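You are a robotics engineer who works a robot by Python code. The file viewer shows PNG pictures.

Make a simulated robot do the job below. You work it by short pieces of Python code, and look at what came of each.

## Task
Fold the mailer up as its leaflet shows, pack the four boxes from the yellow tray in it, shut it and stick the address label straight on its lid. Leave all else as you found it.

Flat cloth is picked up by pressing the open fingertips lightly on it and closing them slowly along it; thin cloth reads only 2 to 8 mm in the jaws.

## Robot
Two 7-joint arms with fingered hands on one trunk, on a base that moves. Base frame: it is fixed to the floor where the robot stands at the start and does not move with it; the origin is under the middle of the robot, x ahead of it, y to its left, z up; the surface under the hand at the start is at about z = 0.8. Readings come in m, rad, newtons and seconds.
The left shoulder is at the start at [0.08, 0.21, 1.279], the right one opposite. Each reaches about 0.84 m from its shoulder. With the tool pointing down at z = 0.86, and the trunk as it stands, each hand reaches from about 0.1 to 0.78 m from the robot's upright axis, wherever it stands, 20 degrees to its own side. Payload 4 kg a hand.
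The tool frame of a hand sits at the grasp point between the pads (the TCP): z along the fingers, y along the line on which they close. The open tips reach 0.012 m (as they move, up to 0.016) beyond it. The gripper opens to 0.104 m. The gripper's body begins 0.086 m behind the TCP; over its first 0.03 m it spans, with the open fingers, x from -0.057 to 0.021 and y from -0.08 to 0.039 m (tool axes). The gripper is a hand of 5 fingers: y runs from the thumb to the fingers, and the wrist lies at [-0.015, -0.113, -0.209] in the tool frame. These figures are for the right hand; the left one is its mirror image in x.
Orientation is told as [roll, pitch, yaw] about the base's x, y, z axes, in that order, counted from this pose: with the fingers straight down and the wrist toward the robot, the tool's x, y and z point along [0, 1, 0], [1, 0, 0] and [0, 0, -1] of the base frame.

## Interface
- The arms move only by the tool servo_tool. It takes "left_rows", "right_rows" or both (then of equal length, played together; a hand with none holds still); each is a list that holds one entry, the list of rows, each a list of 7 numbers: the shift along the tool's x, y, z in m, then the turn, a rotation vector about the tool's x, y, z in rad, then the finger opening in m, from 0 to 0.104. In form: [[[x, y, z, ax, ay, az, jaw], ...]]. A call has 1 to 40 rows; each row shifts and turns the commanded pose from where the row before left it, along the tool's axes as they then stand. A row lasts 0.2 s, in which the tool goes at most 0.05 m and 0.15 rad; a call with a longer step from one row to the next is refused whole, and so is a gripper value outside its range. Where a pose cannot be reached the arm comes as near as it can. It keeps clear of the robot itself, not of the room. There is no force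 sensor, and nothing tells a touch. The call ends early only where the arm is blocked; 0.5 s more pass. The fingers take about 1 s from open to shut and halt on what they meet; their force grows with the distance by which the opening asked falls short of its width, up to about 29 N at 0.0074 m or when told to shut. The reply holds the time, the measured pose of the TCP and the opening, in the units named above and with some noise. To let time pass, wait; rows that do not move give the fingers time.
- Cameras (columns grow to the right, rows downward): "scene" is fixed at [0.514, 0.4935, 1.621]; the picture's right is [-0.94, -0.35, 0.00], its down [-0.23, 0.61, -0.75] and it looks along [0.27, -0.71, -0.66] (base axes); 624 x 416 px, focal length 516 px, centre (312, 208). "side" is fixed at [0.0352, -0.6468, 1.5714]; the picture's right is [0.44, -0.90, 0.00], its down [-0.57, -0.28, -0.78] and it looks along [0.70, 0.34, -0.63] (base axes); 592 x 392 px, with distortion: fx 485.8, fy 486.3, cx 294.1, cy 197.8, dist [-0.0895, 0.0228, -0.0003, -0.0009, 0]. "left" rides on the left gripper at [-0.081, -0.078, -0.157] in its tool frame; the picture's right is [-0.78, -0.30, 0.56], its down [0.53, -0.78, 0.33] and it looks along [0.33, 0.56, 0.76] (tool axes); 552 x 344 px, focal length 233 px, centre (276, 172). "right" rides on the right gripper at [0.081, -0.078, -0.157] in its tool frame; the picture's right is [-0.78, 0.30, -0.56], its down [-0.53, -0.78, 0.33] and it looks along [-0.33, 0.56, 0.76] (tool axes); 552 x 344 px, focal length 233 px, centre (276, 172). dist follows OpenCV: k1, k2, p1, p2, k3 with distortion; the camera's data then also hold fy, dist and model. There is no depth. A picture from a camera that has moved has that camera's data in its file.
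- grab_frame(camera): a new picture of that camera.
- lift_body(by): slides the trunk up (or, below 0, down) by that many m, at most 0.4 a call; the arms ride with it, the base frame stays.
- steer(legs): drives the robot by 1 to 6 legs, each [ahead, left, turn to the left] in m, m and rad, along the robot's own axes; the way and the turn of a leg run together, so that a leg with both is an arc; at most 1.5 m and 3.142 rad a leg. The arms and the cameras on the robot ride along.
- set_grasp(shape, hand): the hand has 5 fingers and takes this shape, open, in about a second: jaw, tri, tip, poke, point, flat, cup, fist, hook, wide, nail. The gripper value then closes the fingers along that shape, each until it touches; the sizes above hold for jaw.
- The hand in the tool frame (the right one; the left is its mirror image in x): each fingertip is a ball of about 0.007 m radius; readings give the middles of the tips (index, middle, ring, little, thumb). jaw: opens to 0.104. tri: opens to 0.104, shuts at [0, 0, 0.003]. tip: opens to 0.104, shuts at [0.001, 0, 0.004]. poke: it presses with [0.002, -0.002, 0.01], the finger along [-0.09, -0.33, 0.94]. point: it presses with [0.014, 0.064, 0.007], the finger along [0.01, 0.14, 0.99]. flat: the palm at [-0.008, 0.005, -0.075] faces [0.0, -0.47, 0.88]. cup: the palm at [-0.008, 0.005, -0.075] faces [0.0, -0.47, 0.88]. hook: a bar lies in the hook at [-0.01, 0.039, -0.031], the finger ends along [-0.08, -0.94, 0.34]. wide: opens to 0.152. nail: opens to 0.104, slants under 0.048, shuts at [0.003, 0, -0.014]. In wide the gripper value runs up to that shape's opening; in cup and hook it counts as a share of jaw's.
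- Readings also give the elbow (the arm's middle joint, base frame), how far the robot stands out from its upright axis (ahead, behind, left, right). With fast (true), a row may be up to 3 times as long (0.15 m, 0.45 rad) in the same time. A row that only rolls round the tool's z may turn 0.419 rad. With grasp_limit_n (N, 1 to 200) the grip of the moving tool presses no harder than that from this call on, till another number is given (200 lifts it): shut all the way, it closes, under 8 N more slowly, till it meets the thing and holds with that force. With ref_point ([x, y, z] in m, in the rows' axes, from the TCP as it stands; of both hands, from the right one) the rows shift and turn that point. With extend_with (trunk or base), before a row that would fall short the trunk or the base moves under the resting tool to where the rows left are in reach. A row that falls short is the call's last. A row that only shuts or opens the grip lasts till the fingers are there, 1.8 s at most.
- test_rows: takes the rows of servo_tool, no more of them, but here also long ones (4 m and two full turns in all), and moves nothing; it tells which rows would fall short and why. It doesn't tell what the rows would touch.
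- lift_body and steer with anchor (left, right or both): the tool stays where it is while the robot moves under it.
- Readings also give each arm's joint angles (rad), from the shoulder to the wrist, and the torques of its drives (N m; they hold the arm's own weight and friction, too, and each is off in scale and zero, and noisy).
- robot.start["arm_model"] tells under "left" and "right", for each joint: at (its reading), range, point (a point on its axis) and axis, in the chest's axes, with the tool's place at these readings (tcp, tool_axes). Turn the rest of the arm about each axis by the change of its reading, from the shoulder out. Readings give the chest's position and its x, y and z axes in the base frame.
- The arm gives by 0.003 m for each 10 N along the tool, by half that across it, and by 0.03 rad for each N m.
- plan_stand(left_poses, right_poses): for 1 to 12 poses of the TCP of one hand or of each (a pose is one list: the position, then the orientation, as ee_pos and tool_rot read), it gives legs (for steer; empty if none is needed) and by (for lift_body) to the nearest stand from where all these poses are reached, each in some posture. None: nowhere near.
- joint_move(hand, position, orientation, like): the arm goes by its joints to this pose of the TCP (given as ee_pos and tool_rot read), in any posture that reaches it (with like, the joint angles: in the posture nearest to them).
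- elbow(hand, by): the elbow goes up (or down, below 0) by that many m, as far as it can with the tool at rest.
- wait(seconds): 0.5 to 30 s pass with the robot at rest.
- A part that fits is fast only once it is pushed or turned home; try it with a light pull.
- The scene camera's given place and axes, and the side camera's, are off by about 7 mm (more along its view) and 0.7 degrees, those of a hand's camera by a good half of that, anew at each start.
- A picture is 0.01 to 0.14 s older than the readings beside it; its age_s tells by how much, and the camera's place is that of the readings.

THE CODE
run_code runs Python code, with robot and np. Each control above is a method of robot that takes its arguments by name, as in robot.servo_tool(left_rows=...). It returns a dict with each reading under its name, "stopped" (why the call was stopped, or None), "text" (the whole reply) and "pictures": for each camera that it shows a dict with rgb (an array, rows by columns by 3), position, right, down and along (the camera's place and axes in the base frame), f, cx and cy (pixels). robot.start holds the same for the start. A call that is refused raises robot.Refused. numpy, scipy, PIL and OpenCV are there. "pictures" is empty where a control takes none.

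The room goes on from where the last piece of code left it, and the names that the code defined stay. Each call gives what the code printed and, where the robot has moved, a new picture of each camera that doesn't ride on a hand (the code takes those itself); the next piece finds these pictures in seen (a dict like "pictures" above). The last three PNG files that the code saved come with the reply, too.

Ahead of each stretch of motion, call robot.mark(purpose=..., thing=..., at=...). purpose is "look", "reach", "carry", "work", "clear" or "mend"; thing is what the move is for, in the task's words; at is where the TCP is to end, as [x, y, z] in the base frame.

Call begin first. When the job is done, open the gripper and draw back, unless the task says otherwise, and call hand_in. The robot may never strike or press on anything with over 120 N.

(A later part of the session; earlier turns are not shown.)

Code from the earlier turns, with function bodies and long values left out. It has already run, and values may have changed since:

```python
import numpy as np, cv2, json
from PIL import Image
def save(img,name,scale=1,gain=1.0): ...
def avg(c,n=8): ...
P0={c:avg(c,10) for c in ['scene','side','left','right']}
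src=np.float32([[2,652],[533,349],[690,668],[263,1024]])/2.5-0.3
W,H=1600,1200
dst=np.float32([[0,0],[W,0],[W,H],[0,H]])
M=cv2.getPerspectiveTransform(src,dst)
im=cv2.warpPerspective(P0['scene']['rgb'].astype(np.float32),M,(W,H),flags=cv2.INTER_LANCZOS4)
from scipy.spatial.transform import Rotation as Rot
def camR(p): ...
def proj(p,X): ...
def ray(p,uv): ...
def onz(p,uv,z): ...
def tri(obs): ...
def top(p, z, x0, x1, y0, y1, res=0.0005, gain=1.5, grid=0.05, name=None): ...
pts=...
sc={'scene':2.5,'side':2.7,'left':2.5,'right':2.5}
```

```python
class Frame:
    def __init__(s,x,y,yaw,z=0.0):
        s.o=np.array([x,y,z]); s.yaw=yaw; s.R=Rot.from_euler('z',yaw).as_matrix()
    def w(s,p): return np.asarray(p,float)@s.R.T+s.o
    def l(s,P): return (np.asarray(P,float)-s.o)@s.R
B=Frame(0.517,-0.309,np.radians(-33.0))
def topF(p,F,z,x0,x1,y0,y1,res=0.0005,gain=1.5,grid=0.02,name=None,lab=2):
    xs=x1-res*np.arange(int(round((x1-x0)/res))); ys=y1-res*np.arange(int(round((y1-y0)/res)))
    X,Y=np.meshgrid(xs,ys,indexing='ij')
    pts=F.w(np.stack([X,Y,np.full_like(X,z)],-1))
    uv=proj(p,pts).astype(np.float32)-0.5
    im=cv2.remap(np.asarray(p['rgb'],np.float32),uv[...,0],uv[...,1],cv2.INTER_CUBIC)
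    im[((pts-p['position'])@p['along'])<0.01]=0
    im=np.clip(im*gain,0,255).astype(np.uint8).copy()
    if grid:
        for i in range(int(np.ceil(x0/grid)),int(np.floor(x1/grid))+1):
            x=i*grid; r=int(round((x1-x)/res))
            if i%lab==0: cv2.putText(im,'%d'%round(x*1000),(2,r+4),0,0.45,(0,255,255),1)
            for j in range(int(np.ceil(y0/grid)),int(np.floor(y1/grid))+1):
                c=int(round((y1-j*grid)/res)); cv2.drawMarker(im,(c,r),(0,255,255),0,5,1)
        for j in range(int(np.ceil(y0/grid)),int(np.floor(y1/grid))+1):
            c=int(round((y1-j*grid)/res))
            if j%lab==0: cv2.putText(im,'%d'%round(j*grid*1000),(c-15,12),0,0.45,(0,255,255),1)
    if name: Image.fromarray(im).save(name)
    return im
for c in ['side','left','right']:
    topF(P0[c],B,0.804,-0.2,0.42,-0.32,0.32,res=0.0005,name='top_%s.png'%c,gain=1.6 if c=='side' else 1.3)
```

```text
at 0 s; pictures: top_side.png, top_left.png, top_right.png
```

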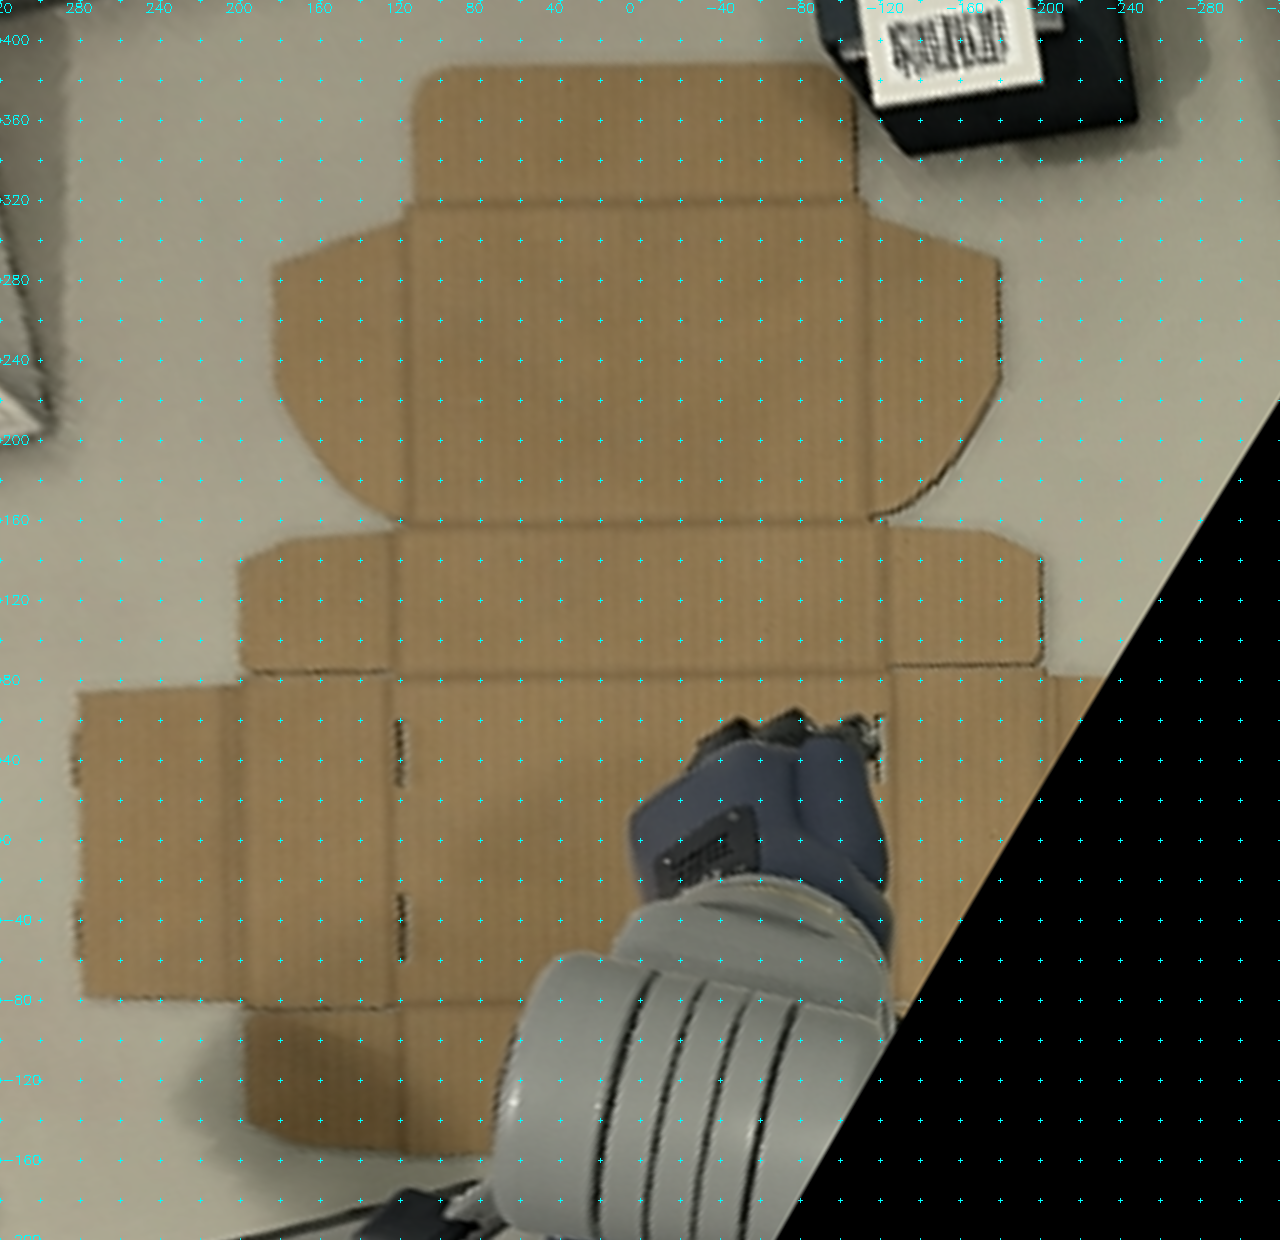

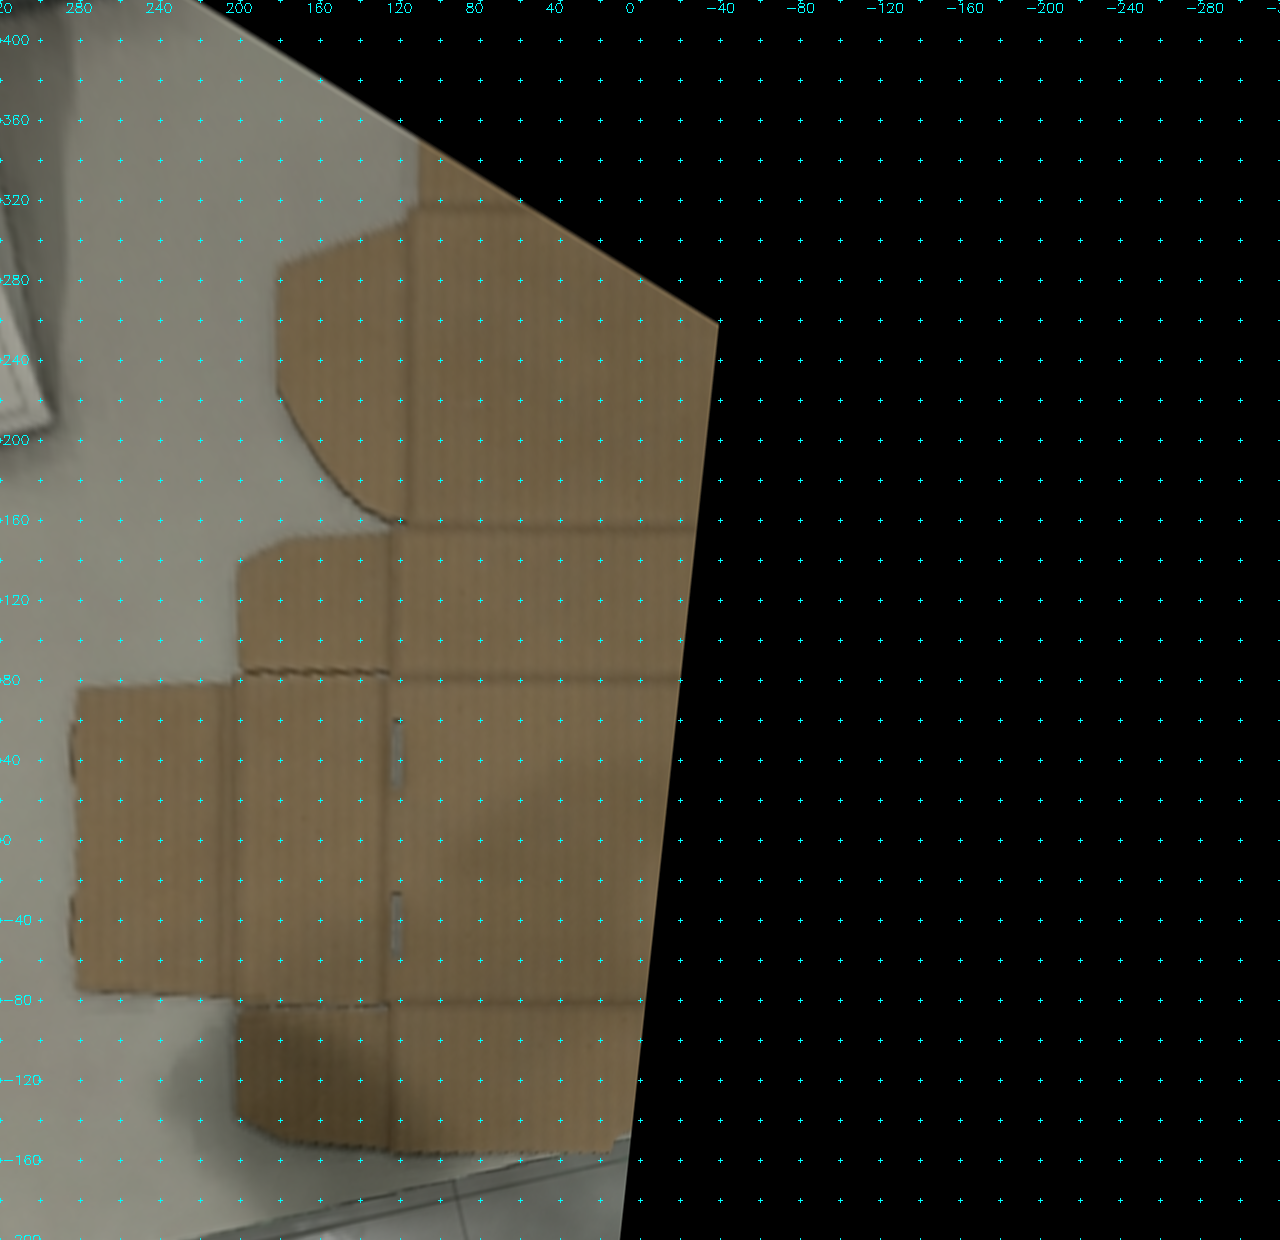

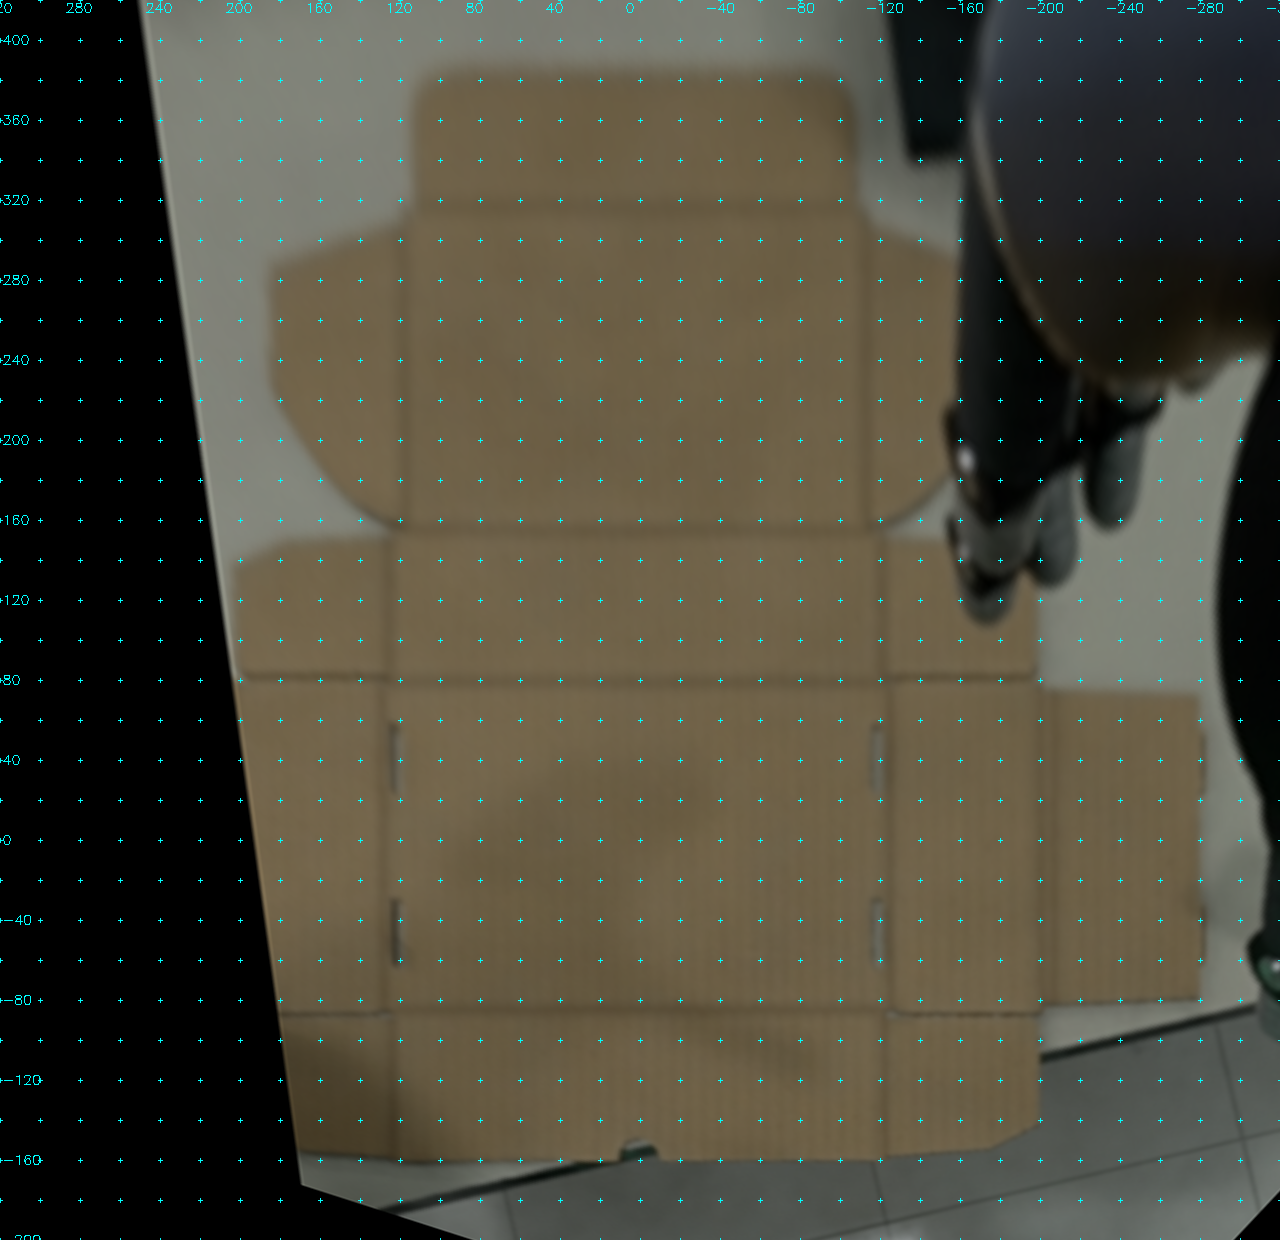

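```python
R0=np.array([[0,1,0],[1,0,0],[0,0,-1.]]).T
def rpy2R(rpy): return Rot.from_euler('xyz',rpy).as_matrix()@R0
def R2rpy(R): return Rot.from_matrix(R@R0.T).as_euler('xyz')
S=robot.start
def pose(r,h): return np.array(r[h+'_ee_pos'],float), rpy2R(r[h+'_tool_rot'])
def crop(p,box,scale,gain=1.6,pts=None,name=None,lines=None):
    x0,y0,x1,y1=box
    a=np.clip(np.asarray(p['rgb'],float)[y0:y1,x0:x1]*gain,0,255).astype(np.uint8)
    a=cv2.resize(a,None,fx=scale,fy=scale,interpolation=cv2.INTER_CUBIC)
    if pts is not None:
        for X in pts:
            u,v=proj(p,X); cv2.drawMarker(a,(int((u-x0)*scale),int((v-y0)*scale)),(255,0,0),0,11,1)
    if lines is not None:
        for L in lines:
            L=np.asarray(L)
            if ((L-p['position'])@p['along']).min()<0.02: continue
            uv=(proj(p,L)-[x0,y0])*scale
            cv2.polylines(a,[np.round(uv*8).astype(np.int32)],False,(0,255,255),1,cv2.LINE_AA,3)
    if name: Image.fromarray(a).save(name)
    return a
pL,RL=pose(S,'left'); pR,RR=pose(S,'right')
tl=[pL+RL@np.array(t) for t in S['left_fingertips']]+[pL,pL+RL@np.array([0.015,-0.113,-0.209])]
tr=[pR+RR@np.array(t) for t in S['right_fingertips']]+[pR]
crop(P0['scene'],(390,110,624,300),6,2.2,tl+tr,'a.png')
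crop(P0['side'],(0,50,150,200),8,2.2,tl,'b.png')
crop(P0['right'],(200,100,400,330),5,1.8,tr,'c.png');
```

```text
at 0 s; pictures: a.png, b.png, c.png
```

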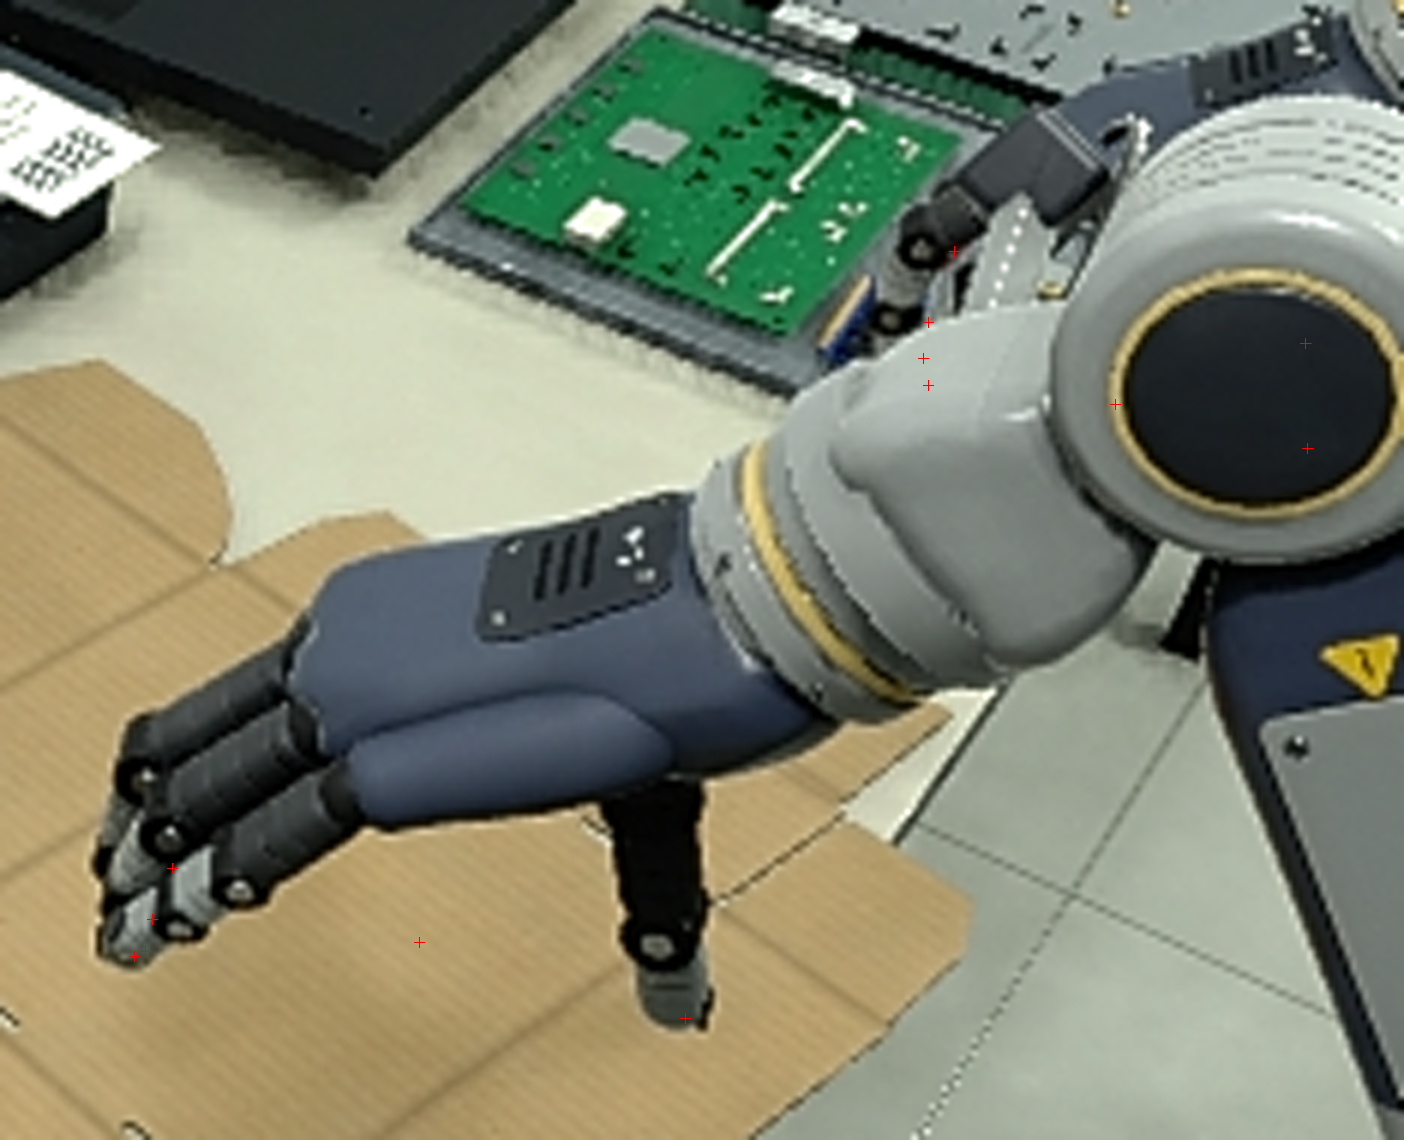

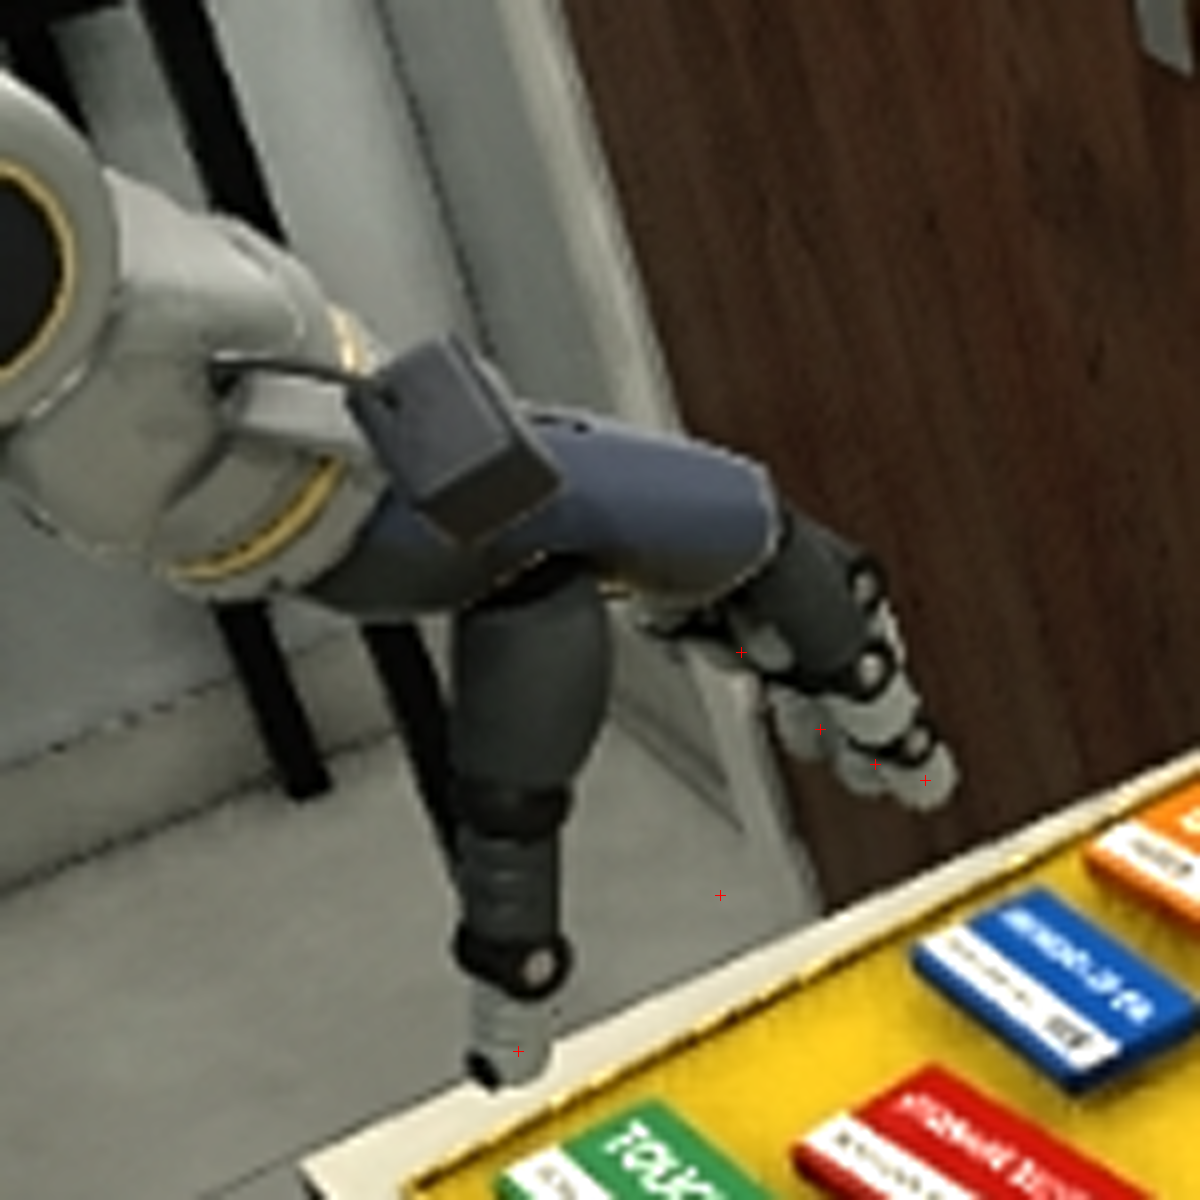

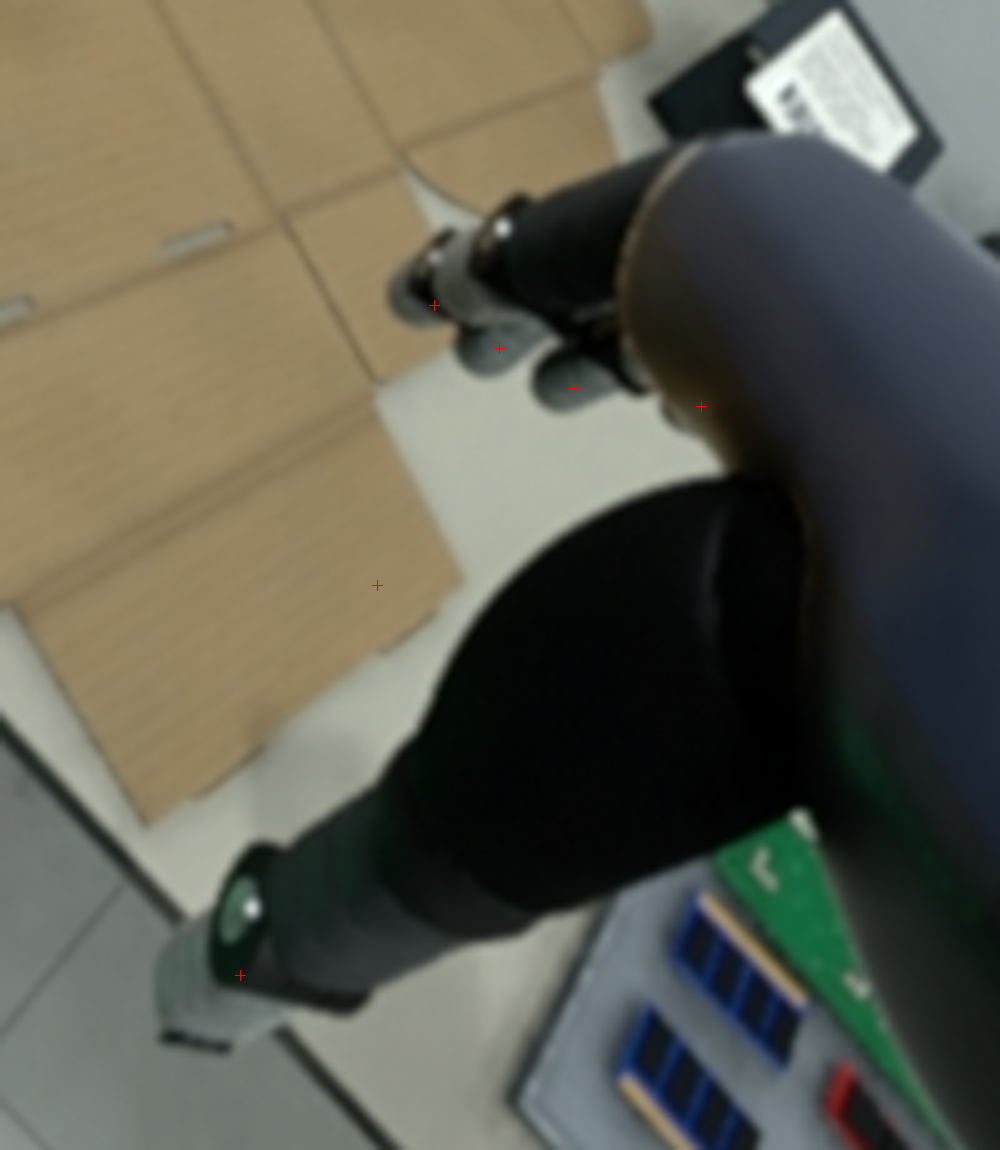

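```python
from scipy.optimize import least_squares
AM=S['arm_model']
def rodr(a,t):
    K=np.array([[0,-a[2],a[1]],[a[2],0,-a[0]],[-a[1],a[0],0]]); return np.eye(3)+np.sin(t)*K+(1-np.cos(t))*K@K
for h in AM:
    m=AM[h]; m['ax']=np.array(m['axis']); m['ax']/=np.linalg.norm(m['ax'],axis=1)[:,None]; m['pt']=np.array(m['point']); m['q0']=np.array(m['at']); m['rng']=np.array(m['range'])
    U,_,Vt=np.linalg.svd(np.array(m['tool_axes']).T); m['Rt']=U@Vt
def fk(h,q,full=False):
    m=AM[h]; R=np.eye(3); t=np.zeros(3); P=[]; A=[]
    for i in range(7):
        P.append(R@m['pt'][i]+t); A.append(R@m['ax'][i])
        Ri=rodr(m['ax'][i],q[i]-m['q0'][i]); t=t+R@(m['pt'][i]-Ri@m['pt'][i]); R=R@Ri
    p=R@np.array(m['tcp'])+t; Rt=R@m['Rt']
    return (p,Rt,np.array(P),np.array(A)) if full else (p,Rt)
def jac(h,q):
    p,R,P,A=fk(h,q,True); return np.vstack([np.cross(A,p-P).T,A.T])
def ik(h,p,R,q0,it=150):
    m=AM[h]; q=np.array(q0,float); lo,hi=m['rng'].T; mid=(lo+hi)/2; half=(hi-lo)/2
    for i in range(it):
        pp,RR_,P,A=fk(h,q,True); J=np.vstack([np.cross(A,pp-P).T,0.3*A.T])
        e=np.r_[p-pp,0.3*Rot.from_matrix(R@RR_.T).as_rotvec()]
        Ji=J.T@np.linalg.inv(J@J.T+2e-4*np.eye(6))
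        g=-((q-mid)/half)**5*0.3*(i<it-20)
        dq=Ji@e+(np.eye(7)-np.linalg.pinv(J)@J)@g
        n=np.abs(dq).max(); dq*=min(1,0.25/max(n,1e-9)); q=np.clip(q+dq,lo,hi)
        if n<1e-4: break
    pp,RR_,P,A=fk(h,q,True)
    return q,np.linalg.norm(p-pp),np.linalg.norm(Rot.from_matrix(R@RR_.T).as_rotvec()),P
D=np.radians
def ori(yaw=0,pitch=0,roll=0,F=None):
    return rpy2R([D(roll),D(pitch),D(yaw)+(F.yaw if F else 0)])
TH={'right':np.array([0,-0.059,0.002]),'left':np.array([0,-0.059,0.002])}
def evalstand(u,v,dz,poses,dyaw=0):
    C=Frame(*B.w([u,v,0])[:2],B.yaw+D(dyaw),1.279+dz)
    q={h:AM[h]['q0'].copy() for h in AM}
    for name,h,pt,o,ref in poses:
        R=ori(*o,F=B); p=B.w(np.array(pt)+[0,0,0.8])-R@ref
        qq,ep,er,Pj=ik(h,C.l(p),C.R.T@R,q[h]); q[h]=qq
        marg=np.minimum(qq-AM[h]['rng'][:,0],AM[h]['rng'][:,1]-qq)
        print('%-12s err %.3f %.2f  minmarg %.2f j%d'%(name,ep,er,marg.min(),marg.argmin()+1),qq.round(2),'elb',Pj[3].round(2),'wr',Pj[5].round(2))
Z=np.zeros(3)
poses=[('hold','left',(0,0.06,0.012),(-60,0,0),Z),
('front0','right',(-0.148,-0.09,-0.015),(25,-45,0),TH['right']),
('front1','right',(-0.06,-0.09,0.06),(25,-10,0),TH['right']),
('ear0','right',(0.115,-0.205,0.011),(90,-40,0),TH['right']),
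('ear1','right',(0.115,-0.125,0.06),(90,0,0),Z),
('ear2','right',(0.02,-0.125,0.04),(90,0,0),Z),
('side0','right',(0.0,-0.285,0.011),(90,-40,0),TH['right']),
('side1','right',(0.0,-0.12,0.05),(90,0,0),Z),
('Lside0','left',(0.0,0.285,0.011),(-90,-40,0),TH['right']),
('Lside1','left',(0.0,0.12,0.05),(-90,0,0),Z),
('batt','left',(0.05,0.53,0.02),(15,0,0),Z),
('tuck','right',(0.386,-0.03,0.01),(0,0,0),Z)]
for st in [(-0.6,-0.02,0),(-0.52,-0.02,0),(-0.52,-0.02,0.1)]:
    print(st); evalstand(*st,poses)
```

```text
(-0.6, -0.02, 0)
hold         err 0.000 0.00  minmarg 0.71 j4 [-0.1   0.71  0.12  0.74  0.52 -1.15 -1.19] elb [ 0.26  0.19 -0.24] wr [ 0.56  0.19 -0.26]
front0       err 0.000 0.00  minmarg 0.82 j2 [ 1.03 -0.33 -0.82  1.37  1.69 -0.61 -2.11] elb [ 0.01 -0.12 -0.28] wr [ 0.29 -0.16 -0.38]
front1       err 0.000 0.00  minmarg 1.18 j6 [ 0.37  0.56 -0.94  1.3   0.36 -0.83  0.12] elb [ 0.21 -0.28 -0.26] wr [ 0.46 -0.12 -0.22]
ear0         err 0.387 1.39  minmarg 0.00 j4 [-0.05  1.58 -0.49  0.03  1.69 -1.79 -2.89] elb [ 0.38 -0.2  -0.01] wr [ 0.68 -0.17  0.02]
ear1         err 0.279 0.72  minmarg 0.00 j4 [-0.16  1.56 -0.5   0.03  1.3  -1.21 -2.11] elb [ 0.38 -0.17 -0.02] wr [ 0.67 -0.11  0.  ]
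ear2         err 0.034 0.09  minmarg 0.00 j4 [ 0.01  1.2  -0.39  0.03  1.08 -1.26 -1.85] elb [ 0.35 -0.22 -0.12] wr [ 0.64 -0.21 -0.21]
side0        err 0.248 0.81  minmarg 0.00 j4 [ 0.35  1.44 -0.13  0.03  1.25 -1.67 -2.56] elb [ 0.35 -0.31 -0.06] wr [ 0.64 -0.41 -0.07]
side1        err 0.000 0.00  minmarg 0.35 j4 [ 0.14  1.03 -0.68  0.39  1.25 -1.33 -1.63] elb [ 0.32 -0.26 -0.17] wr [ 0.62 -0.21 -0.22]
Lside0       err 0.286 0.85  minmarg 0.00 j4 [ 0.56  1.5   0.17  0.03  0.88 -1.61 -2.48] elb [ 0.33  0.37 -0.04] wr [ 0.58  0.53 -0.03]
Lside1       err 0.000 0.00  minmarg 0.34 j4 [ 0.18  1.02 -0.56  0.37  1.14 -1.38 -1.69] elb [ 0.32  0.27 -0.17] wr [ 0.62  0.25 -0.22]
batt         err 0.067 0.13  minmarg 0.00 j4 [ 0.6   1.2  -0.35  0.03  0.79 -0.54 -0.67] elb [ 0.3   0.37 -0.13] wr [ 0.54  0.53 -0.21]
tuck         err 0.589 1.11  minmarg 0.00 j4 [-0.14  1.72  0.18  0.03  1.53  0.24 -1.5 ] elb [ 0.37 -0.16  0.02] wr [ 0.66 -0.13  0.1 ]
(-0.52, -0.02, 0)
hold         err 0.000 0.00  minmarg 0.75 j6 [-0.11  0.4   0.07  1.18  0.53 -1.26 -1.09] elb [ 0.18  0.2  -0.28] wr [ 0.48  0.19 -0.26]
front0       err 0.000 0.00  minmarg 0.58 j2 [ 0.87 -0.57 -0.48  1.52  1.66 -0.8  -2.22] elb [-0.04 -0.08 -0.24] wr [ 0.21 -0.16 -0.38]
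front1       err 0.000 0.00  minmarg 0.07 j1 [ 1.8  -0.58 -1.59  1.61 -0.02 -0.99 -0.83] elb [ 0.1  -0.04 -0.25] wr [ 0.38 -0.12 -0.22]
ear0         err 0.505 1.60  minmarg 0.00 j1 [ 1.87 -0.79 -1.54  0.77 -0.57 -2.01 -3.  ] elb [ 0.12  0.   -0.21] wr [ 0.37  0.07 -0.36]
ear1         err 0.382 0.91  minmarg 0.00 j1 [ 1.87 -1.03 -1.59  1.08 -0.62 -1.81 -2.34] elb [ 0.13  0.04 -0.15] wr [ 0.43  0.07 -0.21]
ear2         err 0.271 0.70  minmarg 0.00 j1 [ 1.87 -0.91 -1.58  1.24 -0.45 -1.81 -2.28] elb [ 0.13  0.02 -0.18] wr [ 0.42  0.   -0.23]
side0        err 0.399 1.38  minmarg 0.00 j1 [ 1.87 -0.64 -1.58  1.01 -0.29 -2.01 -3.  ] elb [ 0.11 -0.03 -0.24] wr [ 0.39 -0.03 -0.35]
side1        err 0.243 0.63  minmarg 0.00 j1 [ 1.87 -0.9  -1.58  1.3  -0.42 -1.83 -2.24] elb [ 0.13  0.02 -0.19] wr [ 0.42 -0.01 -0.22]
Lside0       err 0.143 0.47  minmarg 0.00 j4 [ 0.55  1.23  0.05  0.03  0.97 -1.75 -2.45] elb [ 0.31  0.36 -0.12] wr [ 0.56  0.51 -0.19]
Lside1       err 0.000 0.00  minmarg 0.70 j6 [ 0.6   0.86 -1.17  0.99  1.42 -1.31 -1.4 ] elb [ 0.25  0.35 -0.2 ] wr [ 0.54  0.25 -0.22]
batt         err 0.000 0.00  minmarg 0.60 j4 [ 0.93  0.84 -0.68  0.64  0.73 -0.77 -0.4 ] elb [ 0.2   0.39 -0.21] wr [ 0.46  0.54 -0.25]
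tuck         err 0.584 0.94  minmarg 0.00 j1 [ 1.87 -1.07 -1.6   0.53 -0.97 -0.55 -0.47] elb [ 0.14  0.05 -0.15] wr [ 0.36  0.21 -0.26]
(-0.52, -0.02, 0.1)
hold         err 0.000 0.00  minmarg 0.77 j4 [-0.18  0.44  0.23  0.8   0.56 -0.99 -1.34] elb [ 0.19  0.19 -0.28] wr [ 0.48  0.19 -0.36]
front0       err 0.000 0.00  minmarg 0.45 j7 [ 1.19 -0.43 -0.59  1.03  1.76 -0.98 -2.56] elb [ 0.02 -0.08 -0.27] wr [ 0.21 -0.16 -0.48]
front1       err 0.000 0.00  minmarg 0.04 j1 [ 1.83 -0.48 -1.56  1.3   0.17 -0.71 -0.95] elb [ 0.09 -0.07 -0.27] wr [ 0.38 -0.12 -0.32]
ear0         err 0.512 2.21  minmarg 0.00 j1 [ 1.87 -0.77 -1.58  0.37 -1.09 -2.01 -3.  ] elb [ 0.12 -0.   -0.21] wr [ 0.3   0.14 -0.41]
ear1         err 0.410 1.05  minmarg 0.00 j1 [ 1.87 -0.86 -1.58  0.87 -0.53 -1.62 -2.43] elb [ 0.12  0.01 -0.2 ] wr [ 0.4   0.07 -0.31]
ear2         err 0.299 0.81  minmarg 0.00 j1 [ 1.87 -0.74 -1.58  0.98 -0.34 -1.59 -2.35] elb [ 0.12 -0.01 -0.22] wr [ 0.4   0.01 -0.33]
side0        err 0.392 1.82  minmarg 0.00 j1 [ 1.87 -0.64 -1.63  0.72 -0.76 -2.01 -3.  ] elb [ 0.11 -0.03 -0.24] wr [ 0.36  0.04 -0.4 ]
side1        err 0.267 0.72  minmarg 0.00 j1 [ 1.87 -0.73 -1.58  1.04 -0.3  -1.61 -2.3 ] elb [ 0.12 -0.01 -0.22] wr [ 0.4  -0.   -0.32]
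Lside0       err 0.289 0.81  minmarg 0.00 j4 [ 0.63  1.3   0.18  0.03  0.79 -1.56 -2.63] elb [ 0.31  0.38 -0.1 ] wr [ 0.54  0.56 -0.15]
Lside1       err 0.000 0.00  minmarg 0.58 j4 [ 0.32  0.7  -0.67  0.61  1.12 -1.27 -1.73] elb [ 0.25  0.28 -0.24] wr [ 0.54  0.25 -0.32]
batt         err 0.079 0.16  minmarg 0.00 j4 [ 0.69  1.02 -0.18  0.03  0.94 -0.4  -1.08] elb [ 0.26  0.37 -0.17] wr [ 0.48  0.54 -0.31]
tuck         err 0.632 1.11  minmarg 0.00 j1 [ 1.87 -0.89 -1.57  0.38 -0.74 -0.37 -0.76] elb [ 0.13  0.02 -0.19] wr [ 0.31  0.18 -0.36]
at 0 s; pictures: none, as the robot has not moved
```

```python
rng=np.random.default_rng(0)
def ikbest(h,p,R,n=6,seed=None):
    best=None
    sg=1 if h=='right' else -1
    seeds=[np.array([0.3*sg,0.4,-0.5*sg*1,1.3,0.8*sg,-1.2,-1.0*sg]),np.array([-0.3*sg,0.6,-0.9*sg,1.3,1.3*sg,-1.2,-1.5*sg]),np.array([0.3*sg,0.3,0,1.5,0,-1.2,0])]
    if seed is not None: seeds=[seed]+seeds
    for s in seeds[:n]:
        q,ep,er,Pj=ik(h,p,R,s,it=70)
        marg=np.minimum(q-AM[h]['rng'][:,0],AM[h]['rng'][:,1]-q)
        sc_=marg.min()-50*ep-10*er
        if best is None or sc_>best[0]: best=(sc_,q,ep,er,Pj,marg)
    return best
def evalstand(u,v,dz,poses,dyaw=0,F=None):
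    F=F or B
    C=Frame(*F.w([u,v,0])[:2],F.yaw+D(dyaw),1.279+dz)
    for name,h,pt,o,ref in poses:
        R=ori(*o,F=F); p=F.w(np.array(pt)+[0,0,0.8])-R@ref
        _,qq,ep,er,Pj,marg=ikbest(h,C.l(p),C.R.T@R)
        print('%-8s err %.3f %.2f marg %.2f j%d'%(name,ep,er,marg.min(),marg.argmin()+1),qq.round(2),'elb',Pj[3].round(2),'wr',Pj[5].round(2))
print(AM['left']['ax'].round(2),AM['right']['ax'].round(2))
for z in [0.15,0.25,0.35]:
    print(z,onz(P0['left'],np.array([1195,810])/2.5,z).round(3),onz(P0['right'],np.array([45,575])/2.5,z).round(3),onz(P0['right'],np.array([78,760])/2.5,z).round(3))
for st in [(-0.46,-0.02,0),(-0.46,-0.02,-0.08),(-0.42,-0.02,-0.03)]:
    print(st); evalstand(*st,poses)
```

```text
[[-0.    0.    1.  ]
 [-0.72 -0.7  -0.  ]
 [-0.51  0.52  0.68]
 [-0.6  -0.79  0.16]
 [-0.56  0.27 -0.78]
 [-0.22 -0.96 -0.17]
 [-0.6   0.    0.8 ]] [[ 0.   -0.   -1.  ]
 [-0.66 -0.75 -0.  ]
 [ 0.25 -0.22 -0.94]
 [-0.91 -0.38 -0.15]
 [ 0.19 -0.71  0.68]
 [-0.63 -0.62 -0.47]
 [ 0.6  -0.   -0.8 ]]
0.15 [ 0.258 -0.1    0.15 ] [ 0.257 -0.094  0.15 ] [ 0.106 -0.247  0.15 ]
0.25 [ 0.272 -0.101  0.25 ] [ 0.255 -0.121  0.25 ] [ 0.119 -0.259  0.25 ]
0.35 [ 0.286 -0.102  0.35 ] [ 0.253 -0.148  0.35 ] [ 0.131 -0.27   0.35 ]
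(-0.46, -0.02, 0)
hold     err 0.000 0.00 marg 0.73 j6 [-0.03  0.2  -0.06  1.43  0.55 -1.28 -1.03] elb [ 0.12  0.21 -0.3 ] wr [ 0.42  0.19 -0.26]
front0   err 0.000 0.00 marg 0.57 j2 [-0.75 -0.58  0.05  1.59  0.6   0.49 -0.47] elb [-0.06 -0.33 -0.24] wr [ 0.15 -0.16 -0.38]
front1   err 0.000 0.00 marg 0.77 j4 [ 0.47 -0.04 -0.78  1.8   0.09 -0.95 -0.15] elb [ 0.05 -0.21 -0.3 ] wr [ 0.32 -0.12 -0.22]
ear0     err 0.146 0.49 marg 0.00 j4 [ 0.24  1.22 -0.21  0.03  1.44 -1.65 -2.42] elb [ 0.34 -0.28 -0.12] wr [ 0.63 -0.34 -0.19]
ear1     err 0.000 0.00 marg 0.63 j4 [ 0.28  0.93 -0.81  0.66  1.28 -1.36 -1.5 ] elb [ 0.3  -0.29 -0.19] wr [ 0.59 -0.22 -0.21]
ear2     err 0.000 0.00 marg 0.68 j6 [ 0.64  0.7  -1.13  1.18  1.25 -1.33 -1.31] elb [ 0.22 -0.33 -0.23] wr [ 0.5  -0.22 -0.23]
side0    err 0.000 0.00 marg 0.22 j6 [ 0.75  0.76 -0.84  0.47  1.81 -1.79 -2.1 ] elb [ 0.21 -0.35 -0.23] wr [ 0.48 -0.44 -0.34]
side1    err 0.000 0.00 marg 0.67 j6 [ 0.71  0.67 -1.19  1.29  1.22 -1.34 -1.24] elb [ 0.2  -0.34 -0.24] wr [ 0.48 -0.21 -0.22]
Lside0   err 0.000 0.00 marg 0.10 j6 [ 0.67  0.83 -0.46  0.26  1.47 -1.91 -2.21] elb [ 0.24  0.35 -0.21] wr [ 0.48  0.48 -0.34]
Lside1   err 0.000 0.00 marg 0.42 j6 [ 0.57  0.5  -0.71  1.29  0.96 -1.59 -1.42] elb [ 0.18  0.29 -0.27] wr [ 0.48  0.25 -0.22]
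batt     err 0.000 0.00 marg 0.89 j4 [ 0.56  0.64  0.48  0.93  0.17 -1.03 -0.81] elb [ 0.22  0.29 -0.25] wr [ 0.4   0.54 -0.25]
tuck     err 0.394 0.76 marg 0.00 j4 [-0.46  1.5  -0.53  0.03  0.65 -0.25  0.06] elb [ 0.35 -0.09 -0.04] wr [ 0.61  0.06 -0.03]
(-0.46, -0.02, -0.08)
hold     err 0.000 0.00 marg 0.52 j6 [ 0.08  0.28 -0.19  1.63  0.56 -1.49 -0.86] elb [ 0.14  0.22 -0.29] wr [ 0.42  0.19 -0.18]
front0   err 0.000 0.00 marg 0.47 j2 [-0.61 -0.68  0.01  1.91  0.69  0.26 -0.64] elb [-0.09 -0.33 -0.22] wr [ 0.15 -0.16 -0.3 ]
front1   err 0.000 0.00 marg 0.59 j4 [ 0.36  0.12 -0.75  1.97  0.1  -1.24 -0.01] elb [ 0.09 -0.23 -0.3 ] wr [ 0.32 -0.12 -0.14]
ear0     err 0.000 0.00 marg 0.10 j4 [ 0.31  1.05 -0.18  0.14  1.42 -1.74 -2.02] elb [ 0.31 -0.29 -0.17] wr [ 0.59 -0.36 -0.26]
ear1     err 0.000 0.00 marg 0.60 j6 [ 0.4   1.07 -1.04  0.86  1.48 -1.41 -1.3 ] elb [ 0.31 -0.33 -0.15] wr [ 0.59 -0.22 -0.13]
ear2     err 0.000 0.00 marg 0.66 j6 [ 0.71  0.9  -1.28  1.35  1.43 -1.35 -1.11] elb [ 0.24 -0.37 -0.19] wr [ 0.5  -0.22 -0.15]
side0    err 0.000 0.00 marg 0.26 j6 [ 0.96  0.79 -1.05  0.85  1.98 -1.74 -1.82] elb [ 0.18 -0.39 -0.22] wr [ 0.48 -0.44 -0.26]
side1    err 0.000 0.00 marg 0.66 j6 [ 0.77  0.91 -1.33  1.45  1.43 -1.35 -1.04] elb [ 0.23 -0.38 -0.19] wr [ 0.47 -0.21 -0.14]
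Lside0   err 0.000 0.00 marg 0.18 j6 [ 0.95  0.85 -1.01  0.72  1.97 -1.83 -1.88] elb [ 0.19  0.4  -0.21] wr [ 0.48  0.48 -0.26]
Lside1   err 0.000 0.00 marg 0.50 j6 [ 0.8   0.8  -1.16  1.45  1.33 -1.51 -1.14] elb [ 0.21  0.38 -0.21] wr [ 0.48  0.25 -0.14]
batt     err 0.000 0.00 marg 0.75 j6 [ 0.55  0.68  0.44  1.13  0.14 -1.26 -0.72] elb [ 0.23  0.3  -0.24] wr [ 0.4   0.54 -0.17]
tuck     err 0.361 0.71 marg 0.00 j4 [-0.45  1.6  -0.53  0.03  0.51 -0.38  0.17] elb [ 0.35 -0.09 -0.01] wr [0.61 0.06 0.03]
(-0.42, -0.02, -0.03)
hold     err 0.000 0.00 marg 0.64 j6 [-0.07  0.09 -0.01  1.65  0.53 -1.37 -0.97] elb [ 0.09  0.21 -0.3 ] wr [ 0.38  0.19 -0.23]
front0   err 0.000 0.00 marg 0.43 j2 [-0.69 -0.72 -0.06  1.73  0.65  0.51 -0.58] elb [-0.09 -0.35 -0.21] wr [ 0.11 -0.16 -0.35]
front1   err 0.000 0.00 marg 0.58 j4 [ 0.5  -0.19 -0.79  1.98  0.02 -1.04 -0.21] elb [ 0.01 -0.19 -0.29] wr [ 0.28 -0.12 -0.19]
ear0     err 0.000 0.00 marg 0.27 j4 [ 0.38  0.86 -0.37  0.31  1.56 -1.71 -2.04] elb [ 0.28 -0.3  -0.21] wr [ 0.55 -0.36 -0.31]
ear1     err 0.000 0.00 marg 0.65 j6 [ 0.5   0.91 -1.09  1.01  1.39 -1.35 -1.3 ] elb [ 0.27 -0.33 -0.19] wr [ 0.55 -0.22 -0.18]
ear2     err 0.000 0.00 marg 0.64 j6 [ 0.82  0.68 -1.29  1.43  1.25 -1.36 -1.17] elb [ 0.19 -0.36 -0.23] wr [ 0.46 -0.22 -0.2 ]
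side0    err 0.000 0.00 marg 0.27 j6 [ 1.07  0.69 -1.15  0.86  1.93 -1.74 -1.93] elb [ 0.15 -0.38 -0.24] wr [ 0.44 -0.44 -0.31]
side1    err 0.000 0.00 marg 0.63 j6 [ 0.89  0.67 -1.35  1.53  1.23 -1.38 -1.11] elb [ 0.18 -0.36 -0.24] wr [ 0.44 -0.21 -0.19]
Lside0   err 0.000 0.00 marg 0.18 j6 [ 1.04  0.75 -1.08  0.73  1.91 -1.83 -2.  ] elb [ 0.16  0.39 -0.23] wr [ 0.44  0.48 -0.31]
Lside1   err 0.000 0.00 marg 0.32 j6 [ 0.73  0.42 -0.83  1.52  0.96 -1.68 -1.33] elb [ 0.15  0.3  -0.28] wr [ 0.44  0.25 -0.19]
batt     err 0.000 0.00 marg 0.82 j6 [ 0.56  0.56  0.5   1.16  0.2  -1.19 -0.83] elb [ 0.2   0.28 -0.26] wr [ 0.36  0.54 -0.22]
tuck     err 0.244 0.47 marg 0.00 j4 [-0.39  1.42 -0.47  0.03  0.27 -0.41  0.4 ] elb [ 0.35 -0.1  -0.06] wr [ 0.62  0.02 -0.08]
at 0 s; pictures: none, as the robot has not moved
```

```python
r=robot.grab_frame(camera='left'); print(r.keys(), r['text'])
r=robot.test_rows(right_rows=[[[0,0,0.01,0,0,0,0.1]]]); print(r)
for i in range(3):
    p=robot.grab_frame(camera='left')['pictures']['left']; print(p['position'],p['along'])
W=Frame(0,0,0)
topF(P0['side'],W,0.822,0.5,1.0,-0.1,0.35,res=0.0005,name='a.png',gain=1.6);
topF(P0['left'],W,0.822,0.5,1.0,-0.1,0.35,res=0.0005,name='b.png',gain=1.3);
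poses2=[('front0','right',(-0.150,-0.10,-0.02),(y,p,r),TH['right']) for y,p,r in [(45,-40,0),(60,-40,-10),(30,-30,0)]]+[('ear0','right',(0.115,-0.205,0.011),(y,p,0),TH['right']) for y,p in [(90,-20),(75,-30),(60,-40)]]
evalstand(-0.45,-0.02,0,poses2)
```

```text
dict_keys(['stopped', 'text', 'taken', 'pictures']) taken
{'stopped': None, 'text': 'every row is in reach\nright fingertips at the last pose, as now bent (base frame): [[0.369, -0.438, 0.984], [0.37, -0.455, 0.983], [0.37, -0.472, 0.987], [0.368, -0.487, 1.006], [0.252, -0.444, 0.985]]', 'every row is in reach': '', 'right fingertips at the last pose, as now bent (base frame)': [[0.369, -0.438, 0.984], [0.37, -0.455, 0.983], [0.37, -0.472, 0.987], [0.368, -0.487, 1.006], [0.252, -0.444, 0.985]], 'pictures': {}}
[ 0.4153 -0.1081  1.2535] [ 0.5551  0.3336 -0.7619]
[ 0.4153 -0.1081  1.2535] [ 0.5551  0.3336 -0.7619]
[ 0.4153 -0.1081  1.2535] [ 0.5551  0.3336 -0.7619]
front0   err 0.000 0.00 marg 0.63 j2 [ 0.25 -0.53 -0.07  1.61  1.61 -0.93 -2.01] elb [-0.08 -0.17 -0.25] wr [ 0.19 -0.22 -0.37]
front0   err 0.000 0.00 marg 0.65 j2 [ 0.17 -0.5  -0.02  1.59  1.59 -1.01 -2.13] elb [-0.08 -0.18 -0.25] wr [ 0.19 -0.22 -0.37]
front0   err 0.000 0.00 marg 0.58 j2 [-0.65 -0.58  0.1   1.73  0.97  0.02 -0.89] elb [-0.07 -0.32 -0.24] wr [ 0.18 -0.17 -0.34]
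ear0     err 0.000 0.00 marg 0.25 j4 [ 0.25  0.92 -0.34  0.29  1.27 -1.49 -1.97] elb [ 0.3  -0.27 -0.2 ] wr [ 0.58 -0.31 -0.29]
ear0     err 0.000 0.00 marg 0.45 j4 [ 0.34  0.76 -0.26  0.48  1.39 -1.4  -1.87] elb [ 0.26 -0.28 -0.23] wr [ 0.54 -0.34 -0.31]
ear0     err 0.000 0.00 marg 0.64 j4 [ 0.37  0.56 -0.1   0.68  1.48 -1.29 -1.85] elb [ 0.21 -0.26 -0.26] wr [ 0.49 -0.35 -0.34]
at 0 s; pictures: scene, side, a.png, b.png
```

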